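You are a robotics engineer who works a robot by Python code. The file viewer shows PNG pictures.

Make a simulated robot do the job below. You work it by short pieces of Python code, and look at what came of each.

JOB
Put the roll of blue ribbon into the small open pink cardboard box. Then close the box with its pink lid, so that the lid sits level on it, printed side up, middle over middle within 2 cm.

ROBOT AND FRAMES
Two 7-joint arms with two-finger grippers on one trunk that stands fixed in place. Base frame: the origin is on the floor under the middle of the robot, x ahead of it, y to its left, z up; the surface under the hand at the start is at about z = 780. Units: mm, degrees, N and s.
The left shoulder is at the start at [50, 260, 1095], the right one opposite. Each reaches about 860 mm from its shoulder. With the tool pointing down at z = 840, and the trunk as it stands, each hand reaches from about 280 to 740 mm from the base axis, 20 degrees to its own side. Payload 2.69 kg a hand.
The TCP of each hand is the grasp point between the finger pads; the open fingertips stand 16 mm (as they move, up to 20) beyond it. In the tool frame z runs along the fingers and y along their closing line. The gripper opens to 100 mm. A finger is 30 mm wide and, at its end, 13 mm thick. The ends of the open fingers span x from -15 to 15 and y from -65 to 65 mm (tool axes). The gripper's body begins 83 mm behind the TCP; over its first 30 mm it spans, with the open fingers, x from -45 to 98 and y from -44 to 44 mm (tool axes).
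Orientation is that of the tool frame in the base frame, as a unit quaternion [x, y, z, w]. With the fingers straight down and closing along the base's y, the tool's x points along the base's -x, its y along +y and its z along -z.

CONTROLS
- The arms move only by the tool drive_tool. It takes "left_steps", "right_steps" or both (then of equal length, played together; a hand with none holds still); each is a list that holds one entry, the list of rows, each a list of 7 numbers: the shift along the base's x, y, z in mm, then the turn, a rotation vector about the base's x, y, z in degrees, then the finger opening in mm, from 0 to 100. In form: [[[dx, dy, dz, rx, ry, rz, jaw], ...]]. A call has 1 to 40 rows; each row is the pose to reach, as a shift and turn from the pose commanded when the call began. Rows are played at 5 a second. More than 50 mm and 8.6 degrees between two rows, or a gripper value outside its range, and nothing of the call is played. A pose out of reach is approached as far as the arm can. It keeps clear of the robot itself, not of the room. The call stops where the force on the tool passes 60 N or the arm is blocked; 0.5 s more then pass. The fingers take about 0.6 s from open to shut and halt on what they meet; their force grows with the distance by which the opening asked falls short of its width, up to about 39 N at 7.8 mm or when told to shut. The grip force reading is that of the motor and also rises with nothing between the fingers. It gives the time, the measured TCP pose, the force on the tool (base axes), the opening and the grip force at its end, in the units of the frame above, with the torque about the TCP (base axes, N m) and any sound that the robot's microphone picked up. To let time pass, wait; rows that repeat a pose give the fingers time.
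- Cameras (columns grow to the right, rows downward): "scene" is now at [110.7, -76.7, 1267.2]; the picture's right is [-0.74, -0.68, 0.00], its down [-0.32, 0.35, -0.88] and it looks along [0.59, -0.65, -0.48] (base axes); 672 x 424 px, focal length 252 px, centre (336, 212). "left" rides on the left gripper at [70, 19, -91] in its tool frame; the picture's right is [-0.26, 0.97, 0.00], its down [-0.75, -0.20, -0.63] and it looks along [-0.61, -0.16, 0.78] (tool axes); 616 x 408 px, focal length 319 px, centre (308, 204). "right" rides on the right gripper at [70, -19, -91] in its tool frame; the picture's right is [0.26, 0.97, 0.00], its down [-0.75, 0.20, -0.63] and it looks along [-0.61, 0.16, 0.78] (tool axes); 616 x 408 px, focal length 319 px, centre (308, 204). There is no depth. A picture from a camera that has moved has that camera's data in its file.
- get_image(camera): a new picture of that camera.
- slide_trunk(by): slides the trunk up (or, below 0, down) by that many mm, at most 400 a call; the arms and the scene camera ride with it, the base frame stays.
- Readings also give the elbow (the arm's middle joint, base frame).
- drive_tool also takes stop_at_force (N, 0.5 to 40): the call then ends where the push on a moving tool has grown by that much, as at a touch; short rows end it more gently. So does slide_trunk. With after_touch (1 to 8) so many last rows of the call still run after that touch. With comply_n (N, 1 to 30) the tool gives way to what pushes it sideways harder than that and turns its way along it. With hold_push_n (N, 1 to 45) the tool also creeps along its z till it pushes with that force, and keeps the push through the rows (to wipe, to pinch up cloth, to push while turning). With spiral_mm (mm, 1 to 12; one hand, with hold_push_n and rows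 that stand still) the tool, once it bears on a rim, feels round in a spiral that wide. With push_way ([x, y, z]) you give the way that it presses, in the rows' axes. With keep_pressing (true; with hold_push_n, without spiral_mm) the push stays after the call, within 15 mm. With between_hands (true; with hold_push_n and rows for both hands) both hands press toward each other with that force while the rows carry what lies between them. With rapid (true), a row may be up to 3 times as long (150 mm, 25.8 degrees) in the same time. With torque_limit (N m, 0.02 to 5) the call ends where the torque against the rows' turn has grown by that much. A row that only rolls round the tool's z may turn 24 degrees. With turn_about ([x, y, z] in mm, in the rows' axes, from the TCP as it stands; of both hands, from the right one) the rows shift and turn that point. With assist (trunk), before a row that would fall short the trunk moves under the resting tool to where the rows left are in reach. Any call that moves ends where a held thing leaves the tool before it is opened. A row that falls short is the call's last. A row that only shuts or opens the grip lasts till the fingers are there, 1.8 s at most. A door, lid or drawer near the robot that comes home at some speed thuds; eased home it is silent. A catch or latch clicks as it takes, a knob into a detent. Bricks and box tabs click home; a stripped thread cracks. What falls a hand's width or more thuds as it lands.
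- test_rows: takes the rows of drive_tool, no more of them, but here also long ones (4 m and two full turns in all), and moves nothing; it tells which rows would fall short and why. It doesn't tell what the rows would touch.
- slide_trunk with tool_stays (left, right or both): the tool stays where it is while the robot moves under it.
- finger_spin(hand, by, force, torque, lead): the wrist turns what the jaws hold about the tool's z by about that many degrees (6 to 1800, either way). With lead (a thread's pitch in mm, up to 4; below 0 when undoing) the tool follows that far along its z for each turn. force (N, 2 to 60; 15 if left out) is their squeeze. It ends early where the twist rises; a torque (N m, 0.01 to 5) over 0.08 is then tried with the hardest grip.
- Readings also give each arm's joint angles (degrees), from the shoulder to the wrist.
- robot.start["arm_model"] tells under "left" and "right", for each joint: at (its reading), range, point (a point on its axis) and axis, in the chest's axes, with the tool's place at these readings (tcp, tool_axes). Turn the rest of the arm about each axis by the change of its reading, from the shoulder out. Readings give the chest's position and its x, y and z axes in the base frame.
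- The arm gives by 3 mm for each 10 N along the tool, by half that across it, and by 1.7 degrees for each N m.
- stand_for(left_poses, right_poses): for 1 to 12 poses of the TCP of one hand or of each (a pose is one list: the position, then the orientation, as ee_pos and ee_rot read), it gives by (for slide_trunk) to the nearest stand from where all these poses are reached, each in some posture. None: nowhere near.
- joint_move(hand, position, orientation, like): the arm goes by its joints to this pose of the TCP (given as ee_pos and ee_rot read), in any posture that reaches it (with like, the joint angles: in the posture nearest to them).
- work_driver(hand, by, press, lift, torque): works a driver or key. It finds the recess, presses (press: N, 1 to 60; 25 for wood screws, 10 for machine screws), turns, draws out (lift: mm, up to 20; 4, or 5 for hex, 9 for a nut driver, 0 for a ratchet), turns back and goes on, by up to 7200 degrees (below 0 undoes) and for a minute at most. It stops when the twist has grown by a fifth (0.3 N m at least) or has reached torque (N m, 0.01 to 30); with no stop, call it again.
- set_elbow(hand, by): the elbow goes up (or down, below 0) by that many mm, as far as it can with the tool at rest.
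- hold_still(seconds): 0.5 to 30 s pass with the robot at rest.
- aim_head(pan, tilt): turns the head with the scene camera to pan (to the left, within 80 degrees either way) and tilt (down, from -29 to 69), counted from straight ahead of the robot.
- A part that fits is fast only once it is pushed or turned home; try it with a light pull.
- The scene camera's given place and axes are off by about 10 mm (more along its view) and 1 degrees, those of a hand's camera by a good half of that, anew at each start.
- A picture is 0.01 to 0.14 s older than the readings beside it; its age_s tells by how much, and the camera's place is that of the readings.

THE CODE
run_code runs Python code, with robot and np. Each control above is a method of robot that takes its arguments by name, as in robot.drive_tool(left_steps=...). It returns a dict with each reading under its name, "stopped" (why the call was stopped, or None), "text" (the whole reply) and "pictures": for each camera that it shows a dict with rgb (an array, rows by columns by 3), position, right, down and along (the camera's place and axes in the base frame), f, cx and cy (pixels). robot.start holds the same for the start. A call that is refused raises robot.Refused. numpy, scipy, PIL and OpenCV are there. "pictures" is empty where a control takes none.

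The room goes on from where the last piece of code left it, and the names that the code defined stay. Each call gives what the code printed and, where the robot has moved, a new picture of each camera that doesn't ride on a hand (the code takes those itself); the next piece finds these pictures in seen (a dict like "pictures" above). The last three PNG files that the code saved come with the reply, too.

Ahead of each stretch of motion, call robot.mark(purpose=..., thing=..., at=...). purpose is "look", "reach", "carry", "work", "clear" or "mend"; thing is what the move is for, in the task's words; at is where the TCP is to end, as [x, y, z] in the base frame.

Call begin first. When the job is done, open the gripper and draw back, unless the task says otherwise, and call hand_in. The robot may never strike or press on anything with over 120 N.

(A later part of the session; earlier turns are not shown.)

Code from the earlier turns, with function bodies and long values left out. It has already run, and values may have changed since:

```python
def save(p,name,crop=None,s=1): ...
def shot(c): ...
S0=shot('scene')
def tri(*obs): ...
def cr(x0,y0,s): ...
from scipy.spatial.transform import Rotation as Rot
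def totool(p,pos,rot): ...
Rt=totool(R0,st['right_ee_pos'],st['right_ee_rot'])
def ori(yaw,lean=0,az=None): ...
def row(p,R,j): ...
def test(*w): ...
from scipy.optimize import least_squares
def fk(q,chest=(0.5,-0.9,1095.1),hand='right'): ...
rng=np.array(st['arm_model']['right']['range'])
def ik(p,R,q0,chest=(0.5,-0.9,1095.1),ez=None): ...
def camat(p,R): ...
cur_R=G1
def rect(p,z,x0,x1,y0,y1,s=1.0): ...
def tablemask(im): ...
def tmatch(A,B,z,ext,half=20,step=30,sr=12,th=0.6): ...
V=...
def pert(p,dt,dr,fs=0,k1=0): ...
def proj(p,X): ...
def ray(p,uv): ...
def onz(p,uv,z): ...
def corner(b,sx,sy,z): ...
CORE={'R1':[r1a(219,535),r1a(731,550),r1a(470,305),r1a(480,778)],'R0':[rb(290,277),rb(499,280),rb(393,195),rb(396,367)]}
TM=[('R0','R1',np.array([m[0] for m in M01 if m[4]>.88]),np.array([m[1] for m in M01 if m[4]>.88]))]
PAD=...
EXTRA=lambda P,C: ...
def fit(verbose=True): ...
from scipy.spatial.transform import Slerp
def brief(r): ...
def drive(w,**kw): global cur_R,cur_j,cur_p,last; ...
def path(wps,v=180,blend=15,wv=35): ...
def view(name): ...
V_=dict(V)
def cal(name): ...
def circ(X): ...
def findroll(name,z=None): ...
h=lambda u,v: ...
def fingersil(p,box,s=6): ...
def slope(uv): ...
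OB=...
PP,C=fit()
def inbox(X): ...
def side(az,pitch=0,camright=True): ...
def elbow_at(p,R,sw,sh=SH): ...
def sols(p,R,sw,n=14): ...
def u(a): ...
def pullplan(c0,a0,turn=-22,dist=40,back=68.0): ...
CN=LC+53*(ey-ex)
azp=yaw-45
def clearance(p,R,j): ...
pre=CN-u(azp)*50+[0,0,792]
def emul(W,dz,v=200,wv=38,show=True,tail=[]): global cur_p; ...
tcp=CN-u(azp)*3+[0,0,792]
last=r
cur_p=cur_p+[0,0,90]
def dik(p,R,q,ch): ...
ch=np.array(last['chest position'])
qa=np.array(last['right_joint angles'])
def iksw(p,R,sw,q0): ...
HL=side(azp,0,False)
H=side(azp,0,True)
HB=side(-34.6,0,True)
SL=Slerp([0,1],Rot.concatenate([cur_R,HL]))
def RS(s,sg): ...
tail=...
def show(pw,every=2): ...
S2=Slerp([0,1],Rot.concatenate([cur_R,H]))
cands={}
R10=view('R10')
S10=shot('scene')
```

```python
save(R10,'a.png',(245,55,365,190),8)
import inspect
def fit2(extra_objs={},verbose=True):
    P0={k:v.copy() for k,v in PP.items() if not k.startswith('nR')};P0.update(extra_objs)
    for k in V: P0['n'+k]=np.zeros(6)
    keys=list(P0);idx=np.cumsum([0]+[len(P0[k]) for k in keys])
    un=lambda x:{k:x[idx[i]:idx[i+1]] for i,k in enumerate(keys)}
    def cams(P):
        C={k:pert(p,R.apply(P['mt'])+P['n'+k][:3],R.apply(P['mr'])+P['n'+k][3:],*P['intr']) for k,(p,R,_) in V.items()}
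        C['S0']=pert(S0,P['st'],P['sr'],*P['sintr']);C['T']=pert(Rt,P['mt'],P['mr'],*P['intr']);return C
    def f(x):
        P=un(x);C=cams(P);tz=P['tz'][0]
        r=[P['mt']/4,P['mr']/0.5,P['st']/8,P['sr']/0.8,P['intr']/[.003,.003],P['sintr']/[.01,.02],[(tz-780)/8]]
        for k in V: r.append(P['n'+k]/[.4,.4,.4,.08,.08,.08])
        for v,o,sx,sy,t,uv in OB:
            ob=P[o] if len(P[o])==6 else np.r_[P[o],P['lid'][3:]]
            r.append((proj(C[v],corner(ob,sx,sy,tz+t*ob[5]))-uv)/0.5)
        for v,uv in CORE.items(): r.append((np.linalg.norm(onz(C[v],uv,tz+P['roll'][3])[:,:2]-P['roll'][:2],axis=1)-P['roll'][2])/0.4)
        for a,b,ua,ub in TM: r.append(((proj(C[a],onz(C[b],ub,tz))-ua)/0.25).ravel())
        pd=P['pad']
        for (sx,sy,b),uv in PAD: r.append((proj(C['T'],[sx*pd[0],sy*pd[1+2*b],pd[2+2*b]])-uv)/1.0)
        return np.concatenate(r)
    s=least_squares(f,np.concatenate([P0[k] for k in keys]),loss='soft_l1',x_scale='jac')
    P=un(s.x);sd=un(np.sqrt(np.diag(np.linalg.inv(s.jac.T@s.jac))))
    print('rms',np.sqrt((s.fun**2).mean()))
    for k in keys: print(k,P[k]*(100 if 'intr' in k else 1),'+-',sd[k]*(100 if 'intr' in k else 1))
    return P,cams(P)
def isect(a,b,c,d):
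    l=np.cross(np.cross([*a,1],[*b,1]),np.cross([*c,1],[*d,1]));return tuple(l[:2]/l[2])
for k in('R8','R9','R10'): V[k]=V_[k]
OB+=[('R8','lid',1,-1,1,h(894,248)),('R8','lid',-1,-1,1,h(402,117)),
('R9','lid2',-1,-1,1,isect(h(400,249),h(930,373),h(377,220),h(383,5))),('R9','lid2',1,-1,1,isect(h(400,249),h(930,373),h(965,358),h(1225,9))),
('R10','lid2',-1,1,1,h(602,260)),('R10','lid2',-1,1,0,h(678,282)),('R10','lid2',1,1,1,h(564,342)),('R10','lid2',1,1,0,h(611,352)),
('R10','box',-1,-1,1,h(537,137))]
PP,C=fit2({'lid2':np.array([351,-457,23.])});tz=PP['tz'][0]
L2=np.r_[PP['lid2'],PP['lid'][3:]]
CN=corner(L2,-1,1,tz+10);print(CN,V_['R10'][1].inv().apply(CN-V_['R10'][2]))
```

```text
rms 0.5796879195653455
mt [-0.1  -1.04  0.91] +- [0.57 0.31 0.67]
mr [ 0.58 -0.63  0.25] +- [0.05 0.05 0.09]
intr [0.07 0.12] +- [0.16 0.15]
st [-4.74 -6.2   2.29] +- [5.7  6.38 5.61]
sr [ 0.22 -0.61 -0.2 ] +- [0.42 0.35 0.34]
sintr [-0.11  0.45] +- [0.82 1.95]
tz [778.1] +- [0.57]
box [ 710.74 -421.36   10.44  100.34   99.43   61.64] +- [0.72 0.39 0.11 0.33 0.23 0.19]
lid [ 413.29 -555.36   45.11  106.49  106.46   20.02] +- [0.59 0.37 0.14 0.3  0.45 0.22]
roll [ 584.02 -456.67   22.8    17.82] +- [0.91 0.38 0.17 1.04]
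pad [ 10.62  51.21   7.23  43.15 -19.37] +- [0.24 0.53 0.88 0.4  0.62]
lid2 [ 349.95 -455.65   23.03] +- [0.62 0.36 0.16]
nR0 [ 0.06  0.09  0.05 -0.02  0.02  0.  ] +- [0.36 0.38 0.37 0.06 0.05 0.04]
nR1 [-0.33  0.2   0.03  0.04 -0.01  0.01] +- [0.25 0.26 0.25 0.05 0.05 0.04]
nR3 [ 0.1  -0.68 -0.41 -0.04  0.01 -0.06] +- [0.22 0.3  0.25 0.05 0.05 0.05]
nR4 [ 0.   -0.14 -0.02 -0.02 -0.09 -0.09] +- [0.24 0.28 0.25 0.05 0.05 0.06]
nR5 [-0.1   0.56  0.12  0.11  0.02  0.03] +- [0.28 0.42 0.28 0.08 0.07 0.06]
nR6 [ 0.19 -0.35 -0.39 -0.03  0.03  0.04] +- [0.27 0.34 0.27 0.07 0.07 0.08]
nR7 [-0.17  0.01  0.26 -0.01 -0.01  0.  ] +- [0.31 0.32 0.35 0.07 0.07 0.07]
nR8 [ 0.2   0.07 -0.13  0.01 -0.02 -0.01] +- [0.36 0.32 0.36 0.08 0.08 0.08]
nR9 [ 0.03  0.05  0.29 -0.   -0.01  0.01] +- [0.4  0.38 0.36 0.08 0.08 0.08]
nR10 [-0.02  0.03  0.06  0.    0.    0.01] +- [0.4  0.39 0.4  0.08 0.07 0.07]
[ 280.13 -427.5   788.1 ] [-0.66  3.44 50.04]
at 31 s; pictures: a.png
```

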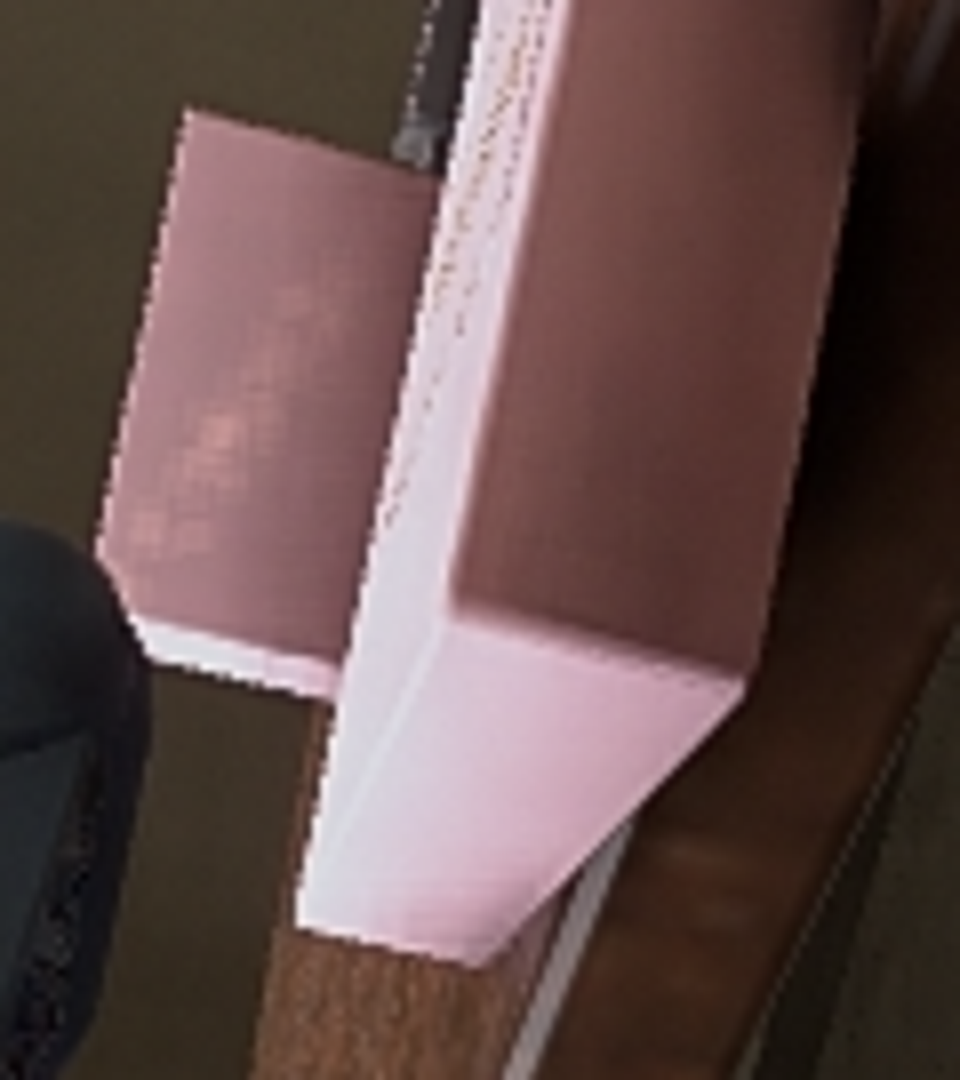

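```python
tcp=np.array([278.3,-426.9,788.8])
robot.mark(purpose="reach",thing="pink lid",at=tcp.round().tolist())
drive(path([(tcp-u(azp)*22,H,42),(tcp,H,36)],v=70,blend=4))
R11=view('R11');save(R11,'a.png',s=2)
print(V_['R11'][1].inv().apply(CN-V_['R11'][2]),[proj(cal('R11'),corner(L2,-1,1,tz+z))*2 for z in(0,20)])
```

```text
{'stopped': None, 'time_s': 32.2, 'ee_pos': [278.4, -426.5, 787.7], 'ee_rot': [-0.393, 0.588, -0.585, 0.396], 'wrist_force': [-0.1, 0.7, 0.0], 'torque': [0.02, -0.02, 0.01], 'finger_gap': 36.5, 'finger_force': 0.0, 'joint angles': [12.6, 66.3, -98.7, 109.7, -67.7, -103.8, 49.1], 'elbow': [79.2, -555.9, 1037.1], "right joints allow a turn about the tool's z of": [120.0, -220.0], 'chest position': [-0.0, 0.7, 1183.5]}
["right joints allow a turn about the tool's z of: [120.0, -220.0]"]
[ 0.27 -0.4   1.98] [array([678.92, 409.89]), array([574.91, 388.48])]
at 32 s; pictures: scene, a.png
```

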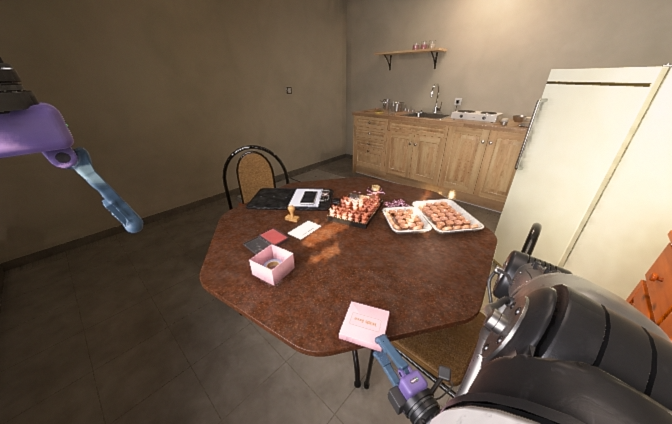

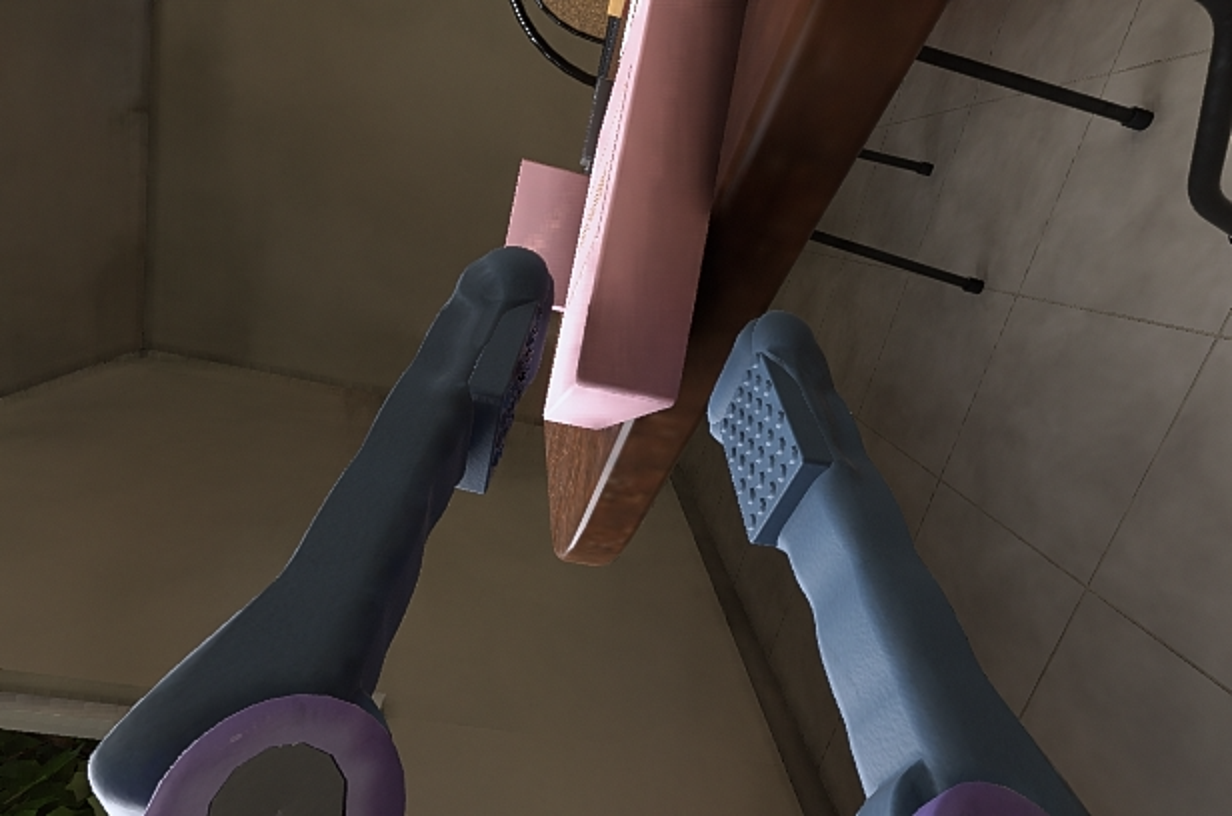

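```python
p=tcp+[0,0,0.8]
drive([(p,H,29),(p,H,23),(p,H,23),(p,H,23)])
R12=view('R12');save(R12,'a.png',s=2)
```

```text
{'stopped': None, 'time_s': 33.6, 'ee_pos': [278.1, -426.1, 787.8], 'ee_rot': [0.393, -0.585, 0.588, -0.397], 'wrist_force': [0.3, -0.7, 0.0], 'mean force': [-0.03, -0.14, 0.17], 'torque': [0.0, 0.01, 0.0], 'finger_gap': 23.1, 'finger_force': 0.0, 'joint angles': [12.5, 66.0, -98.6, 109.4, -68.0, -104.2, 48.9], 'elbow': [77.9, -554.2, 1035.3], "right joints allow a turn about the tool's z of": [120.0, -220.0], 'chest position': [-0.0, 0.7, 1183.4]}
["right joints allow a turn about the tool's z of: [120.0, -220.0]"]
at 34 s; pictures: scene, a.png
```

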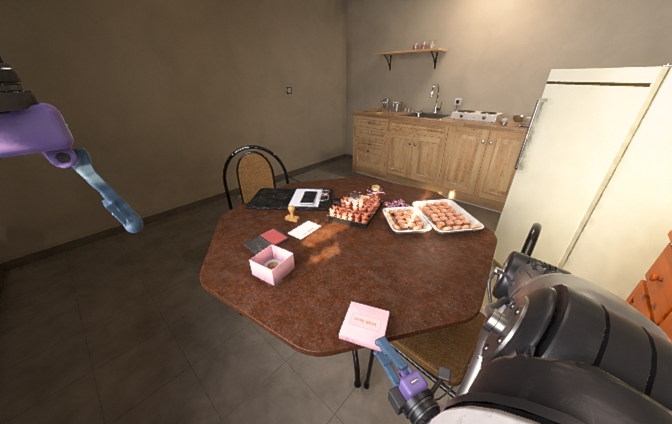

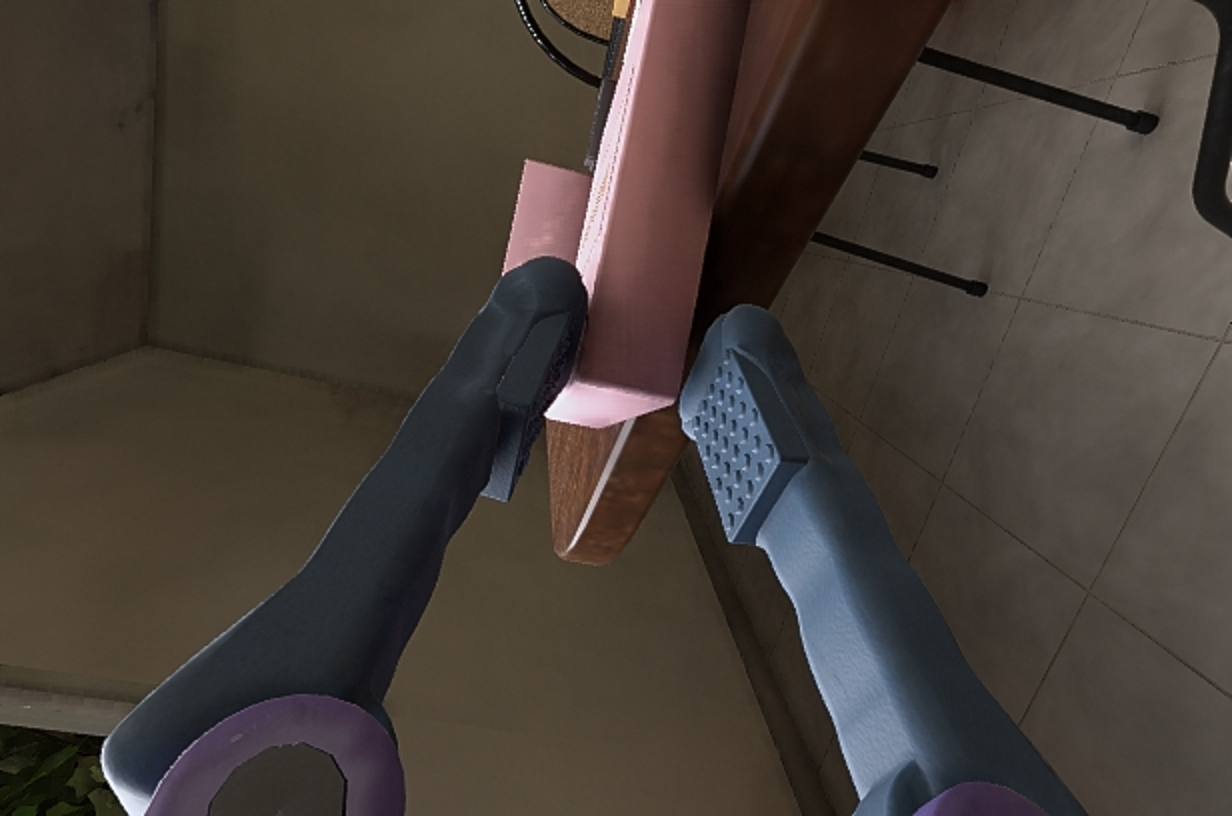

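```python
drive([(p,H,15.5),(p,H,15.5),(p,H,15.5)])
R13=view('R13');save(R13,'a.png',s=2)
```

```text
{'stopped': None, 'time_s': 34.6, 'ee_pos': [278.1, -426.1, 787.7], 'ee_rot': [0.393, -0.585, 0.588, -0.397], 'wrist_force': [-0.1, -0.7, 0.1], 'mean force': [-0.13, -0.17, 0.17], 'torque': [0.0, 0.01, 0.02], 'finger_gap': 19.7, 'finger_force': 15.6, 'joint angles': [12.5, 66.0, -98.6, 109.4, -68.0, -104.1, 48.9], 'elbow': [77.4, -553.0, 1034.3], "right joints allow a turn about the tool's z of": [120.0, -220.0], 'chest position': [-0.0, 0.7, 1183.4]}
["right joints allow a turn about the tool's z of: [120.0, -220.0]"]
at 35 s; pictures: scene, a.png
```

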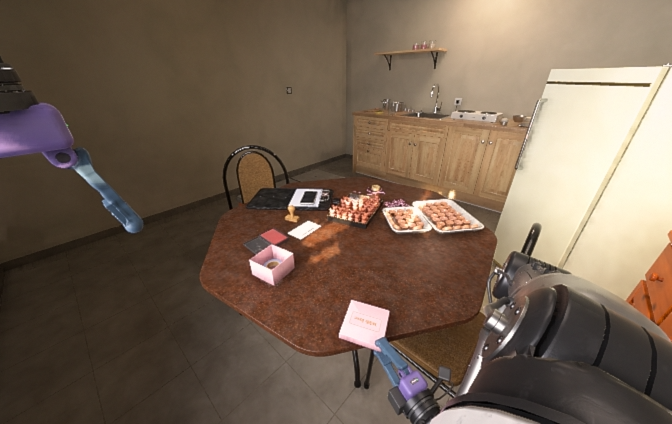

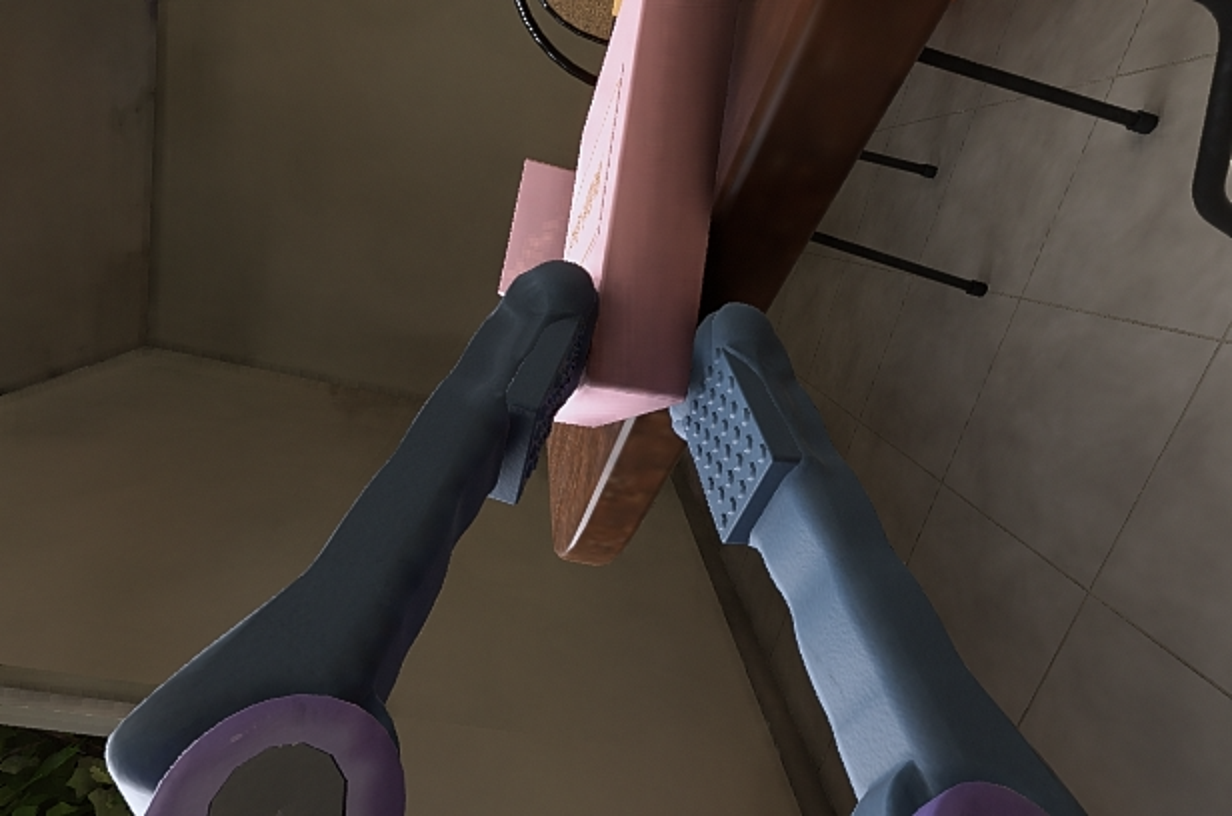

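```python
b=PP['box'];azb=b[2]-45
BCN=corner(b,-1,1,tz+b[5]);print(BCN,azb)
HB=side(azb,4,True)
stage=BCN-u(azb)*45+[0,0,32]
robot.mark(purpose="carry",thing="pink lid",at=(BCN-u(azb)*22+[0,0,11]).round().tolist())
pw=path([(cur_p+[6,0,30],H,15.5),([400,-400,862],side(-28,2,True),15.5),(stage-[90,0,0],HB,15.5),(stage,HB,15.5)],v=140,blend=15)
t=test(*pw);print(len(pw),t,[round(clearance(*x)) for x in pw])
if t.startswith('every'):
    drive(pw)
    R14=view('R14');S14=shot('scene');save(R14,'a.png',s=2);save(S14,'b.png',(220,220,380,330),7)
```

```text
[ 652.39 -381.56  839.74] -34.55744506315594
16 every row is in reach [-23, -7, 6, 16, 25, 33, 16, 20, 23, 25, 28, 49, 50, 50, 50, 50]
{'stopped': None, 'time_s': 38.2, 'ee_pos': [613.9, -357.2, 871.1], 'ee_rot': [-0.34, 0.647, -0.604, 0.317], 'wrist_force': [-0.9, -0.4, -0.1], 'torque': [0.0, 0.02, 0.0], 'finger_gap': 19.7, 'finger_force': 15.5, 'joint angles': [44.5, 40.0, -77.6, 87.6, -32.4, -83.1, 18.4], 'elbow': [239.8, -456.2, 999.6], "right joints allow a turn about the tool's z of": [190.0, -230.0], 'chest position': [0.1, 0.7, 1183.1]}
["right joints allow a turn about the tool's z of: [190.0, -230.0]"]
at 38 s; pictures: scene, a.png, b.png
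```

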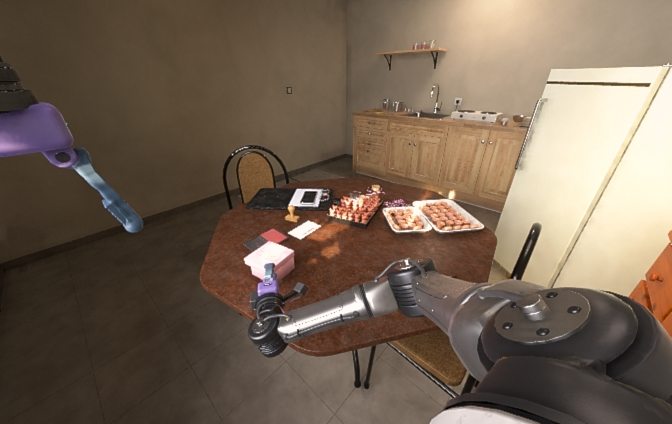

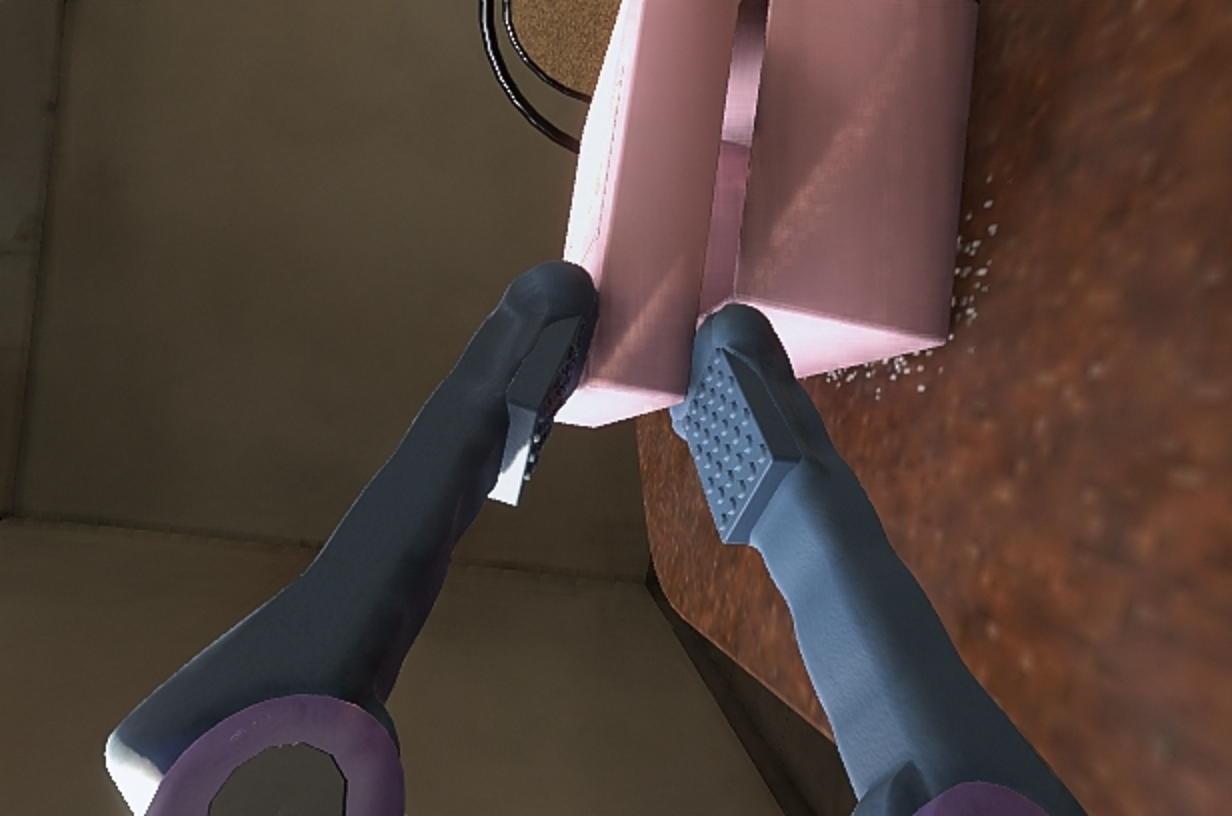

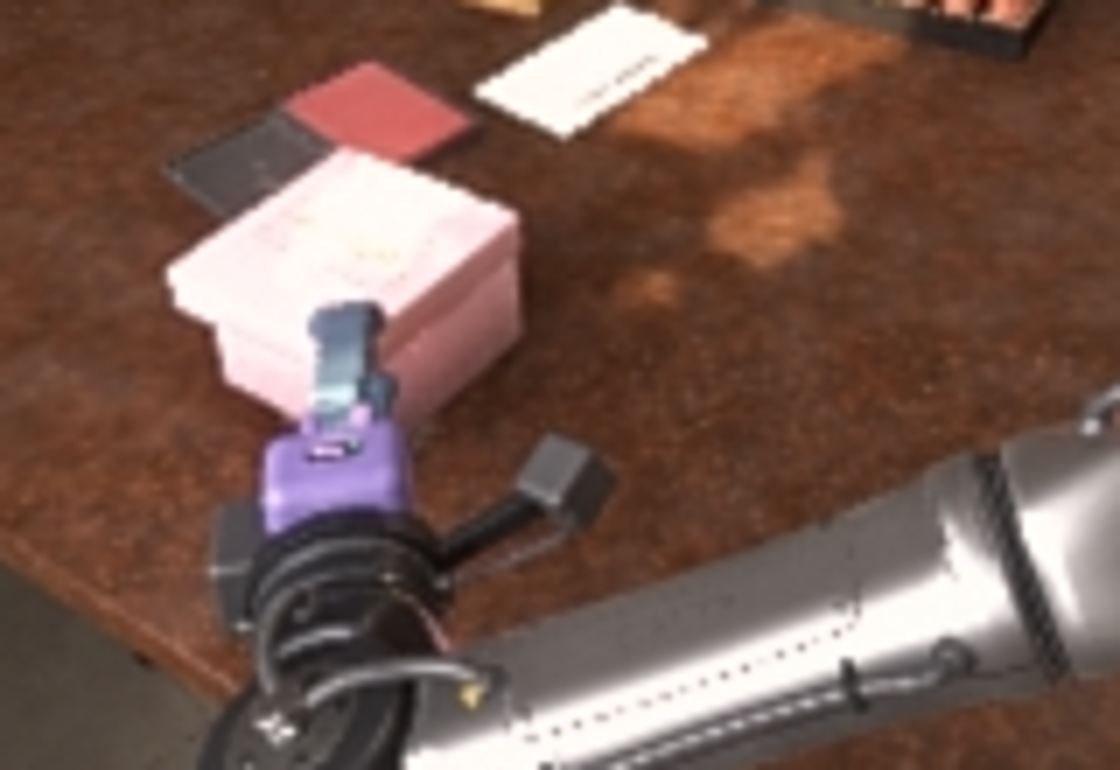

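```python
save(R14,'a.png',(265,0,395,120),8);save(R14,'b.png',(265,120,395,230),8);save(R14,'c.png',(380,0,510,200),5)
c14=cal('R14')
print([proj(c14,corner(b,sx,sy,tz+t*b[5]))*2 for sx,sy,t in[(-1,1,1),(-1,1,0),(1,-1,1)]])
```

```text
[array([733.29, 305.48]), array([947.27, 350.23]), array([667.5 , 128.56])]
at 38 s; pictures: a.png, b.png, c.png
```

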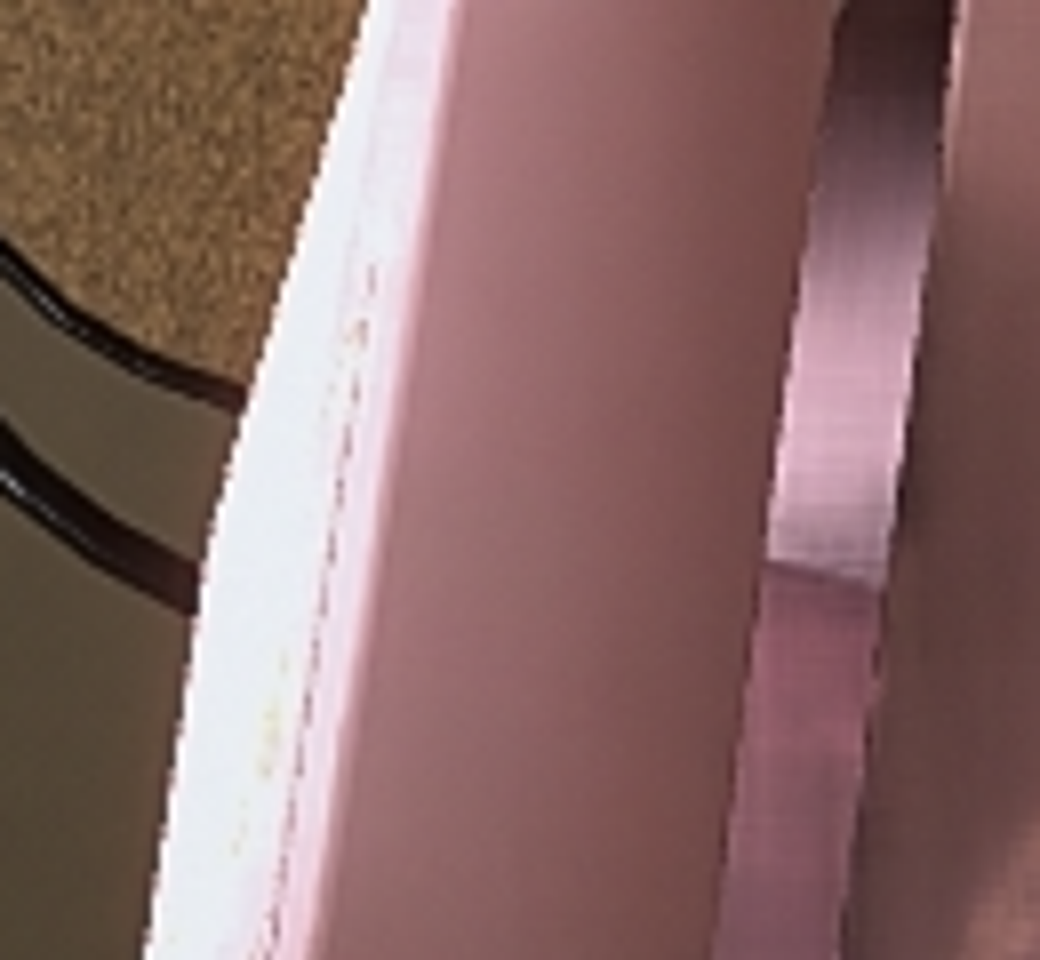

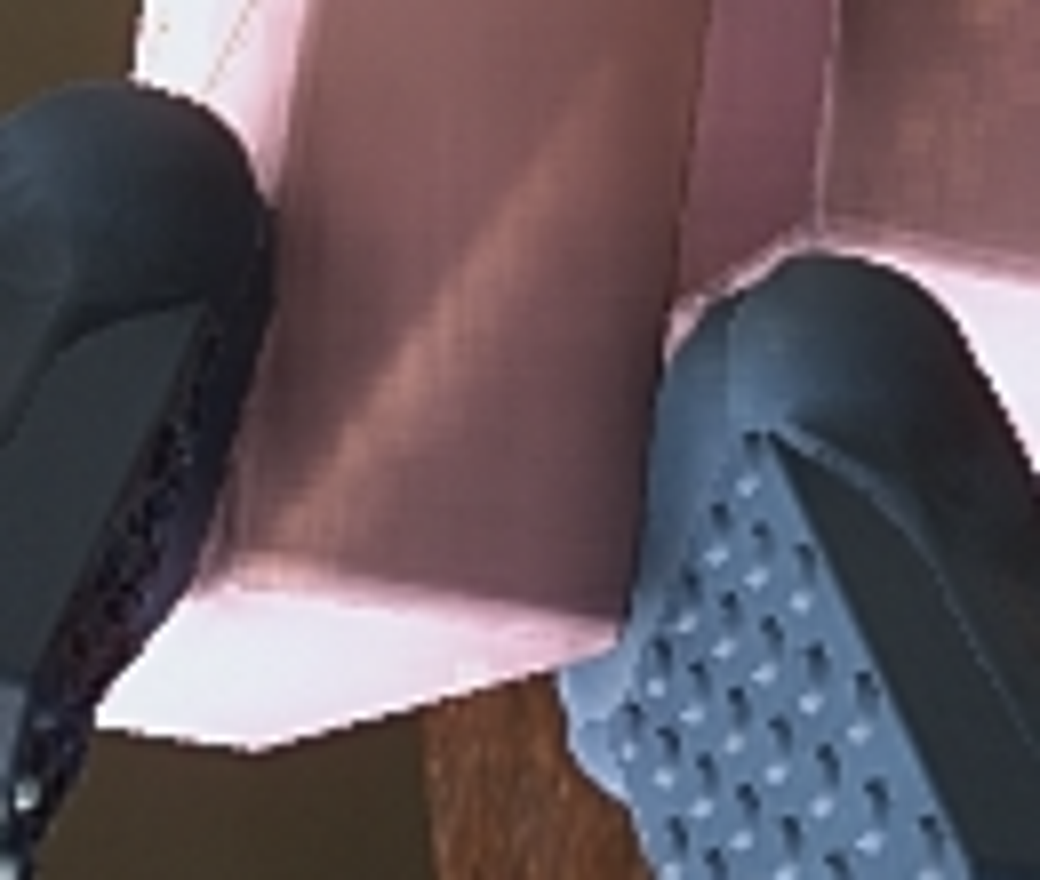

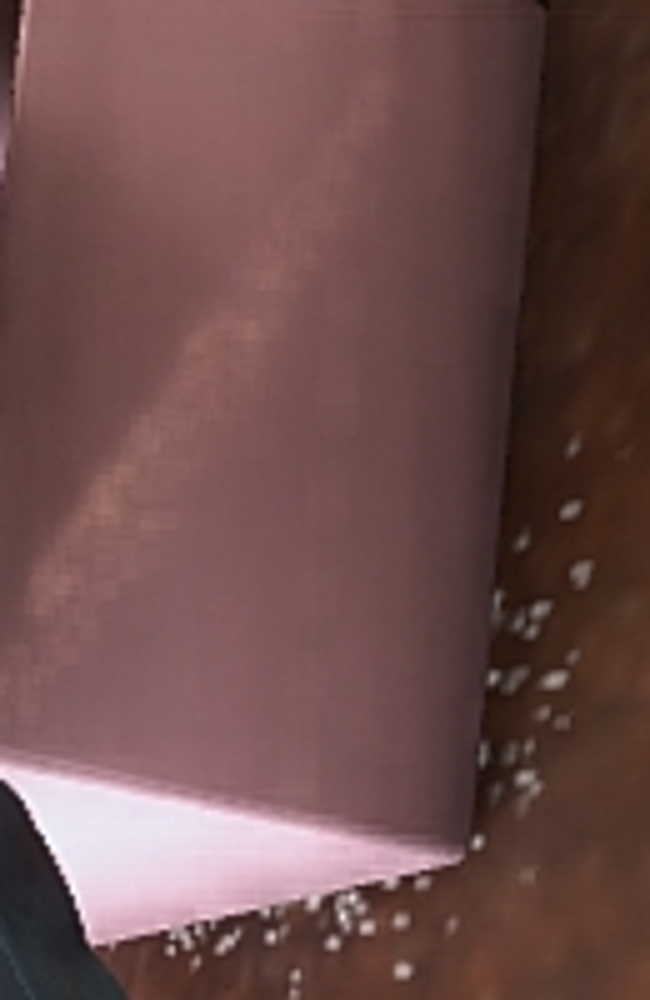

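```python
def lidpt(x,sx,sy,z,hw=53.1): return Rot.from_rotvec(np.radians([x[3],x[4],0])).apply(Rot.from_euler('z',x[5],degrees=True).apply([sx*hw,sy*hw,z]))+x[:3]
def linres(cam,A,B,uvs):
    a,b_=proj(cam,A),proj(cam,B);n=np.array([b_[1]-a[1],a[0]-b_[0]]);n/=np.linalg.norm(n)
    return (np.array(uvs)-a)@n
A_=cr(265,0,8);B_=cr(265,120,8);C_=cr(380,0,5);S_=cr(220,220,7)
def scam(S): return pert(S,PP['st'],PP['sr'],*PP['sintr'])
cs=scam(S14)
def f(x):
    L=lambda *a,**k:lidpt(x,*a,**k)
    r=[proj(c14,L(-1,1,0.3,hw=52.6))-B_(618,628),proj(c14,L(-1,1,19.5,hw=52.6))-B_(212,565),proj(c14,L(1,1,0,hw=52.7))-B_(255,752),
       linres(c14,L(1,1,0,hw=52.7),L(1,1,20,hw=52.7),[B_(100,728)]),
       linres(c14,L(-1,1,0),L(-1,0,0),[A_(838,0),A_(768,560),B_(712,0),B_(634,560)]),
       linres(c14,L(-1,1,19.5),L(-1,0,19.5),[A_(455,0),A_(318,960)]),
       linres(c14,L(-1,1,0),L(1,1,0),[B_(420,710),B_(555,668)]),
       linres(c14,L(-1,-1,20),L(1,-1,20),[A_(368,0),A_(245,410)]),linres(c14,L(1,-1,20),L(1,1,20),[A_(195,620),A_(143,960)])]
    for k,uv in[((1,1,20),(165,268)),((1,-1,20),(345,145)),((-1,-1,20),(519,215)),((1,1,0),(178,308))]:
        r.append(proj(cs,L(*k))+x[6:8]-S_(*uv))
    r.append(x[6:8]/2)
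    return np.concatenate(r)
s=least_squares(f,[680,-400,862,0,0,10.4,0,0]);X=s.x;print(X,s.fun)
print('sd',0.4*np.sqrt(np.diag(np.linalg.inv(s.jac.T@s.jac))))
print('box in scene',proj(cs,corner(b,-1,-1,tz))-S_(522,335),proj(cs,corner(b,1,1,tz))-S_(226,380))
print('box corner hand',onz(c14,C_(466,857),tz+0.3),corner(np.r_[b[:3],b[3]-1,b[4]-1],-1,1,tz),onz(c14,C_(547,10),tz+0.3),corner(np.r_[b[:3],b[3]-1,b[4]-1],-1,-1,tz))
for z in(0,1,2): print(z,inbox(onz(c14,[C_(547,10),C_(500,550),C_(470,845),C_(92,947),C_(260,912)],tz+z)).round(1).tolist())
Rm,pm=V_['R14'][1],V_['R14'][2]
print('bottom corners',[lidpt(X,*k,0).round(1).tolist() for k in[(-1,1),(1,1),(1,-1),(-1,-1)]])
print('in tool',[Rm.inv().apply(lidpt(X,*k,0)-pm).round(1).tolist() for k in[(-1,1),(1,1),(1,-1),(-1,-1)]])
```

```text
[ 678.16 -399.87  857.62    0.      1.11   11.12   -0.65    0.07] [-0.06  0.7   1.07 -0.12 -0.18  0.14 -0.04  0.3  -0.33 -0.03  0.33 -0.   -1.2   0.4   0.3  -0.04 -0.21 -0.18  0.14  0.49  0.17 -0.01  0.39 -0.21 -0.26 -0.11
 -0.32 -0.32  0.04]
sd [0.58 0.12 0.12 0.09 0.1  0.11 0.23 0.2 ]
box in scene [ 0.22 -0.26] [ 0.06 -0.12]
box corner hand [ 652.97 -383.51  778.4 ] [ 652.97 -381.96  778.1 ] [ 670.52 -480.27  778.4 ] [ 670.81 -478.77  778.1 ]
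0 [[-49.9, -51.0, 0.0], [-50.4, 13.3, 0.0], [-50.0, 46.3, 0.0], [31.7, 48.1, 0.0], [-12.6, 48.5, 0.0]]
1 [[-51.1, -49.8, 1.0], [-51.6, 14.0, 1.0], [-51.3, 46.7, 1.0], [29.8, 48.5, 1.0], [-14.2, 48.9, 1.0]]
2 [[-52.3, -48.5, 2.0], [-52.9, 14.7, 2.0], [-52.5, 47.2, 2.0], [27.9, 48.8, 2.0], [-15.7, 49.3, 2.0]]
bottom corners [[615.8, -358.0, 858.8], [720.0, -337.5, 856.8], [740.5, -441.7, 856.4], [636.3, -462.2, 858.4]]
in tool [[-0.4, 12.1, 2.9], [-76.4, 9.0, 77.0], [-2.3, 4.2, 152.9], [73.7, 7.3, 78.7]]
at 38 s; pictures: none, as the robot has not moved
```

```python
RL=Rot.from_rotvec(np.radians([X[3],X[4],0]))*Rot.from_euler('z',X[5],degrees=True);PL=X[:3].copy()
cp0,cR0=cur_p.copy(),cur_R
BC=np.array([710.6,-422.8,0]);byaw=10.4;azb=byaw-45;rim=tz+b[5]
def toolfor(off,h0,t,lat=0,j=15.5):
    Rd=Rot.from_rotvec(u(azb+90)*np.radians(t))*Rot.from_euler('z',byaw,degrees=True)
    Pd=BC+u(azb)*off+u(azb+90)*lat+[0,0,rim+h0];D=Rd*RL.inv()
    return (Pd+D.apply(pm-PL)+(cp0-pm),D*cR0,j)
W=[toolfor(-15,21,4),toolfor(7,19,9),toolfor(7,10,12),toolfor(7,3,13)]
for w in W: print(w[0],w[1].as_matrix()[:,2])
pw=path(W,v=45,blend=3,wv=12);t=test(*pw);print(len(pw),t)
robot.mark(purpose="carry",thing="pink lid",at=toolfor(0,3,13)[0].round().tolist())
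if t.startswith('every'):
    drive(pw)
    R15=view('R15');S15=shot('scene');save(R15,'a.png',s=2);save(S15,'b.png',(220,220,380,330),7)
```

```text
[ 636.58 -370.23  878.99] [ 0.81 -0.57 -0.12]
[ 656.19 -383.76  883.57] [ 0.8  -0.56 -0.21]
[ 657.31 -384.54  878.44] [ 0.79 -0.56 -0.26]
[ 657.73 -384.82  872.71] [ 0.78 -0.55 -0.28]
10 every row is in reach
{'stopped': None, 'time_s': 40.4, 'ee_pos': [658.6, -384.1, 872.8], 'ee_rot': [-0.366, 0.711, -0.531, 0.28], 'wrist_force': [-0.5, -0.6, -0.8], 'torque': [-0.02, 0.02, 0.02], 'finger_gap': 19.7, 'finger_force': 15.0, 'joint angles': [48.8, 40.5, -72.0, 82.8, -16.2, -73.0, 10.3], 'elbow': [249.5, -460.0, 1015.0], "right joints allow a turn about the tool's z of": [210.0, -220.0], 'chest position': [-0.0, 0.7, 1183.1]}
["right joints allow a turn about the tool's z of: [210.0, -220.0]"]
at 40 s; pictures: scene, a.png, b.png
```

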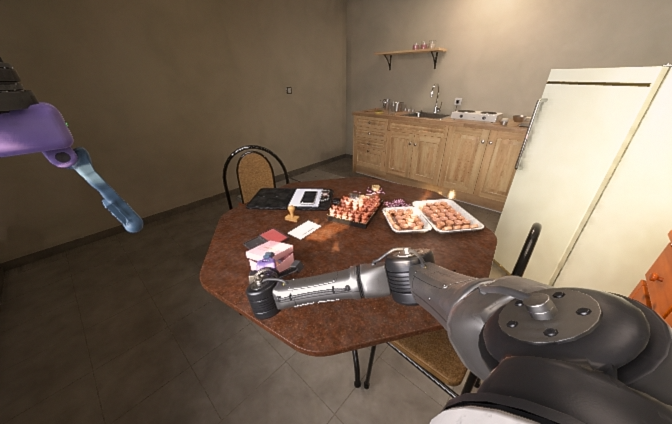

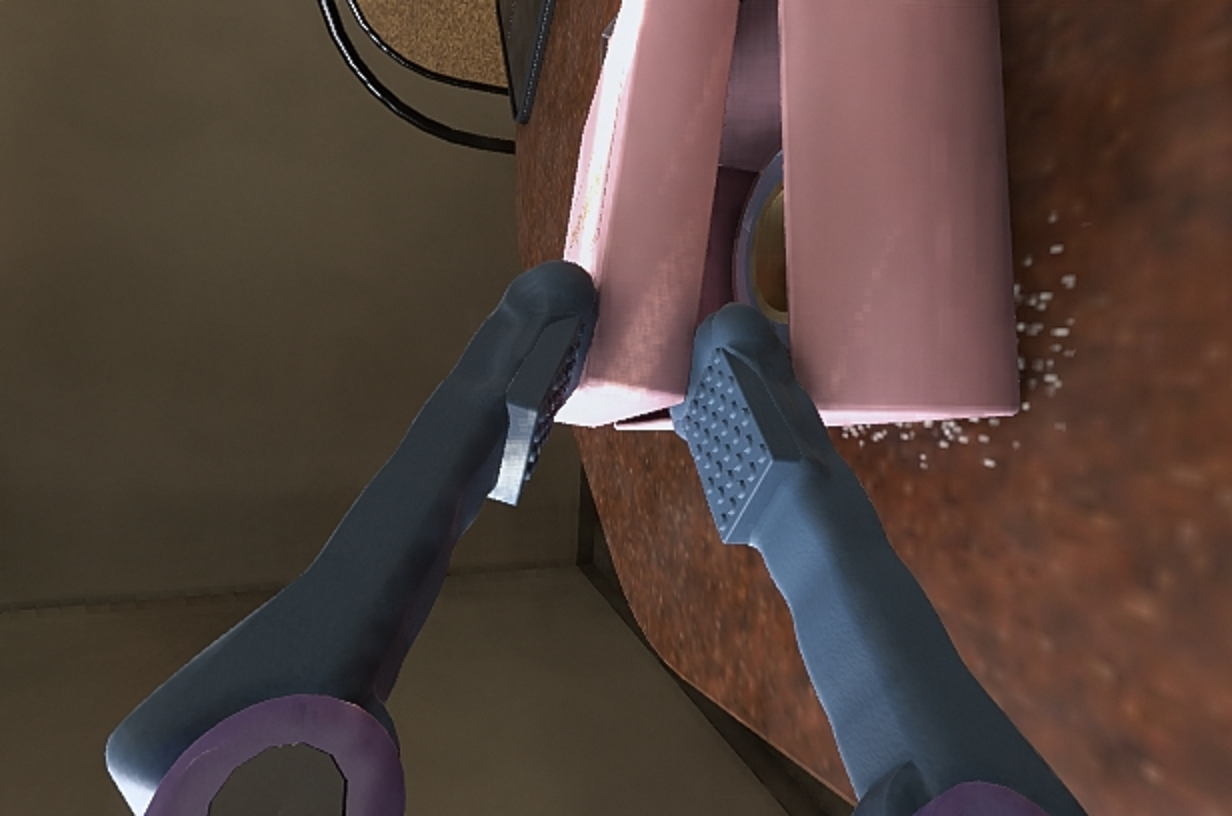

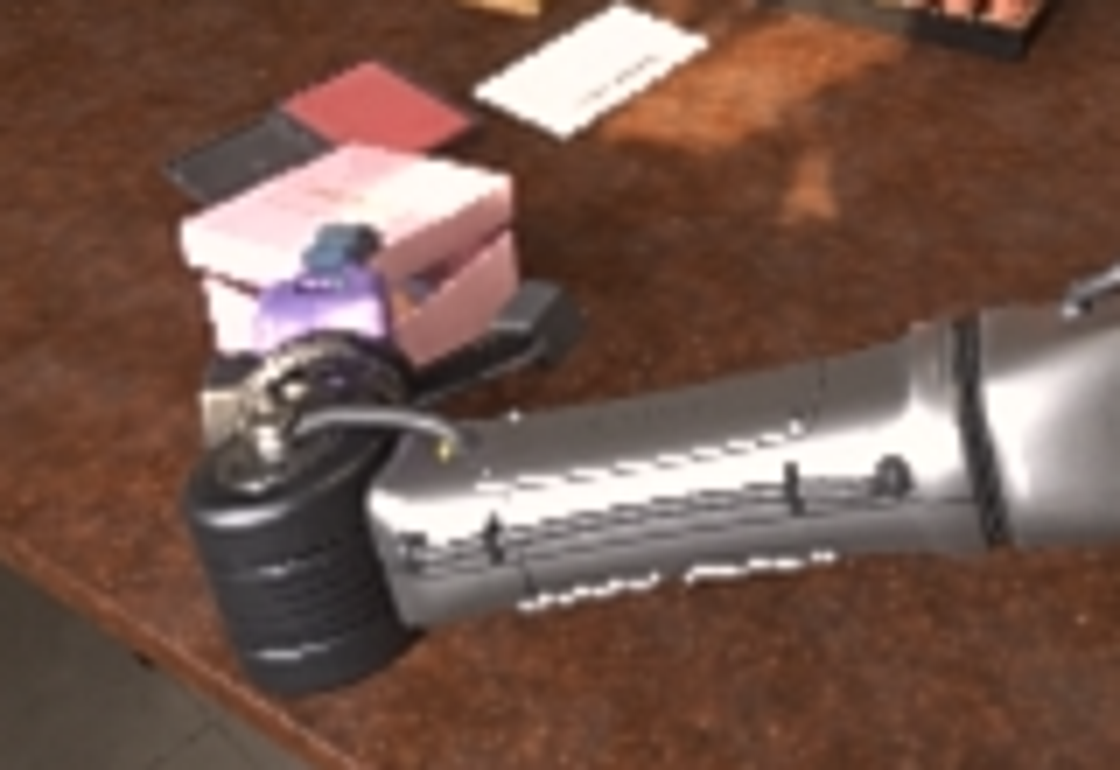

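```python
save(R15,'a.png',(265,185,425,235),7);save(R15,'b.png',(400,170,560,250),7)
def lid_in_box(name,bx):
    Rn,pn=V_[name][1],V_[name][2];D=Rn*Rm.inv()
    Rb=Rot.from_euler('z',-bx[2],degrees=True)
    return np.array([Rb.apply(pn+D.apply(lidpt(X,*k,0)-pm)-[bx[0],bx[1],rim+bx[3]]) for k in[(-1,1),(1,1),(1,-1),(-1,-1),(0,0)]])
def fitbox(name,pts,lines):
    c=cal(name)
    def P(x,sx,sy,t,ins=0): return corner([x[0],x[1],x[2],100-2*ins,99.6-2*ins],sx,sy,tz+x[3]+t*b[5])
    def f(x):
        r=[[x[3]/1.0]]
        for k,uv in pts: r.append(proj(c,P(x,*k))-uv)
        for k1,k2,uvs in lines: r.append(linres(c,P(x,*k1),P(x,*k2),uvs))
        return np.concatenate(r)
    s=least_squares(f,[710.6,-422.8,10.4,0]);print(s.x,s.fun);return s.x
bx15=fitbox('R15',[((-1,1,0,.5),h(1018,413)),((1,1,1,.5),h(615,428))],
 [((-1,1,0),(-1,0,0),[h(998,0),h(1013,280)]),((-1,1,1,1.5),(-1,0,1,1.5),[h(778,0),h(787,300)]),((1,-1,1,2),(1,-1,0,2),[h(720,165),h(755,171)]),((-1,1,0),(1,1,0),[h(830,426)])])
print(lid_in_box('R15',bx15))
```

```text
[ 711.98 -422.59   10.27    0.03] [ 0.03 -0.06 -0.07 -0.16 -0.23  0.35  0.06  0.03 -0.15  0.39  0.29  0.24]
[[-45.7   48.21  20.6 ]
 [ 59.12  50.43   3.64]
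 [ 58.54 -54.36 -13.62]
 [-46.28 -56.57   3.33]
 [  6.42  -3.07   3.49]]
at 40 s; pictures: a.png, b.png
```

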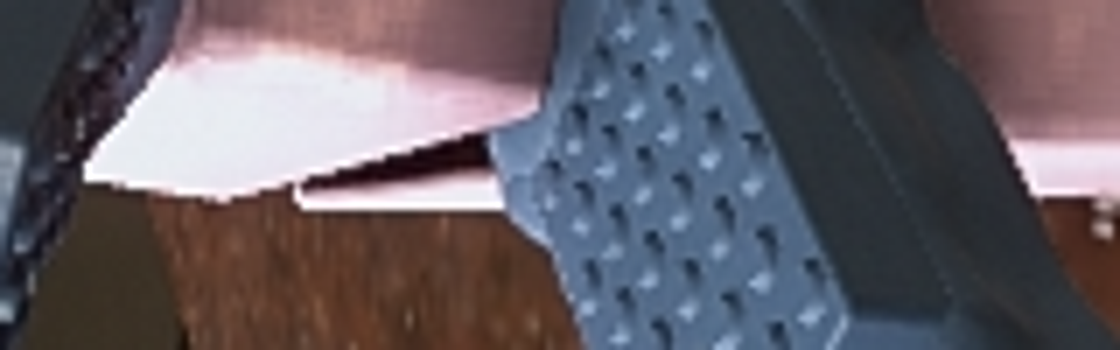

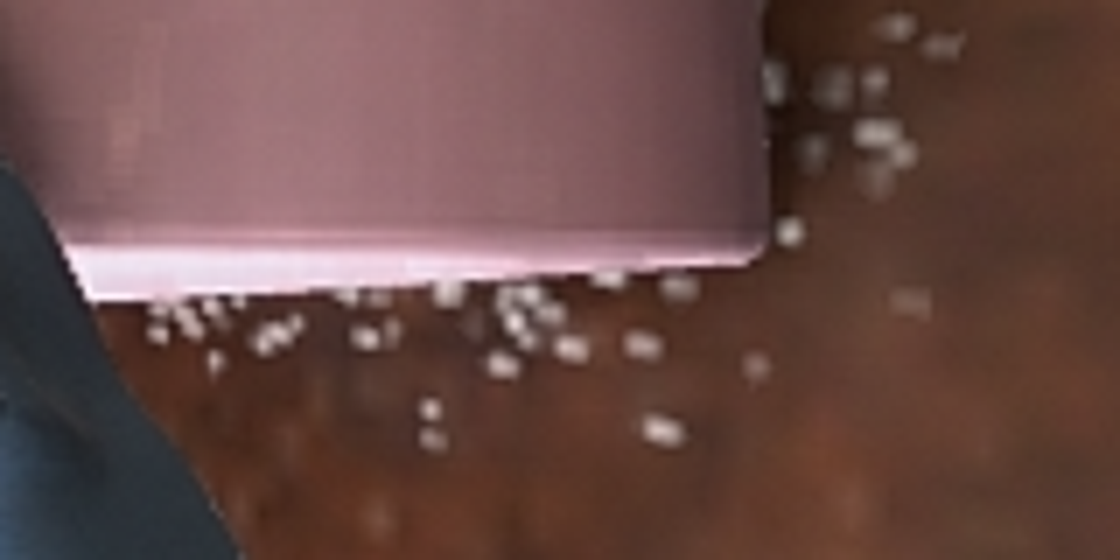

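```python
Rz=Rot.from_euler('z',-0.4,degrees=True)
ctr=cur_p+u(azb)*73
tgt=ctr+Rz.apply(cur_p-ctr)+Rot.from_euler('z',10.3,degrees=True).apply([-8.2,4.9,-1.2])
robot.mark(purpose="carry",thing="pink lid",at=tgt.round().tolist())
drive(path([(tgt,Rz*cur_R,15.5)],v=20,blend=1))
R16=view('R16');S16=shot('scene');save(R16,'a.png',s=2);save(R16,'b.png',(265,185,425,235),7);save(R16,'c.png',(400,170,560,250),7)
print(lid_in_box('R16',bx15))
```

```text
{'stopped': None, 'time_s': 41.7, 'ee_pos': [648.0, -381.4, 870.4], 'ee_rot': [-0.362, 0.713, -0.533, 0.278], 'wrist_force': [0.3, -0.4, -0.1], 'torque': [-0.01, -0.01, 0.01], 'finger_gap': 19.7, 'finger_force': 15.8, 'joint angles': [47.9, 40.9, -72.0, 84.7, -16.6, -74.9, 10.7], 'elbow': [247.1, -462.5, 1013.5], "right joints allow a turn about the tool's z of": [210.0, -220.0], 'chest position': [-0.0, 0.7, 1183.1]}
["right joints allow a turn about the tool's z of: [210.0, -220.0]"]
[[-55.62  52.75  18.2 ]
 [ 49.24  53.88   1.42]
 [ 47.6  -50.9  -15.82]
 [-57.26 -52.02   0.96]
 [ -4.01   0.93   1.19]]
at 42 s; pictures: scene, a.png, b.png, c.png
```

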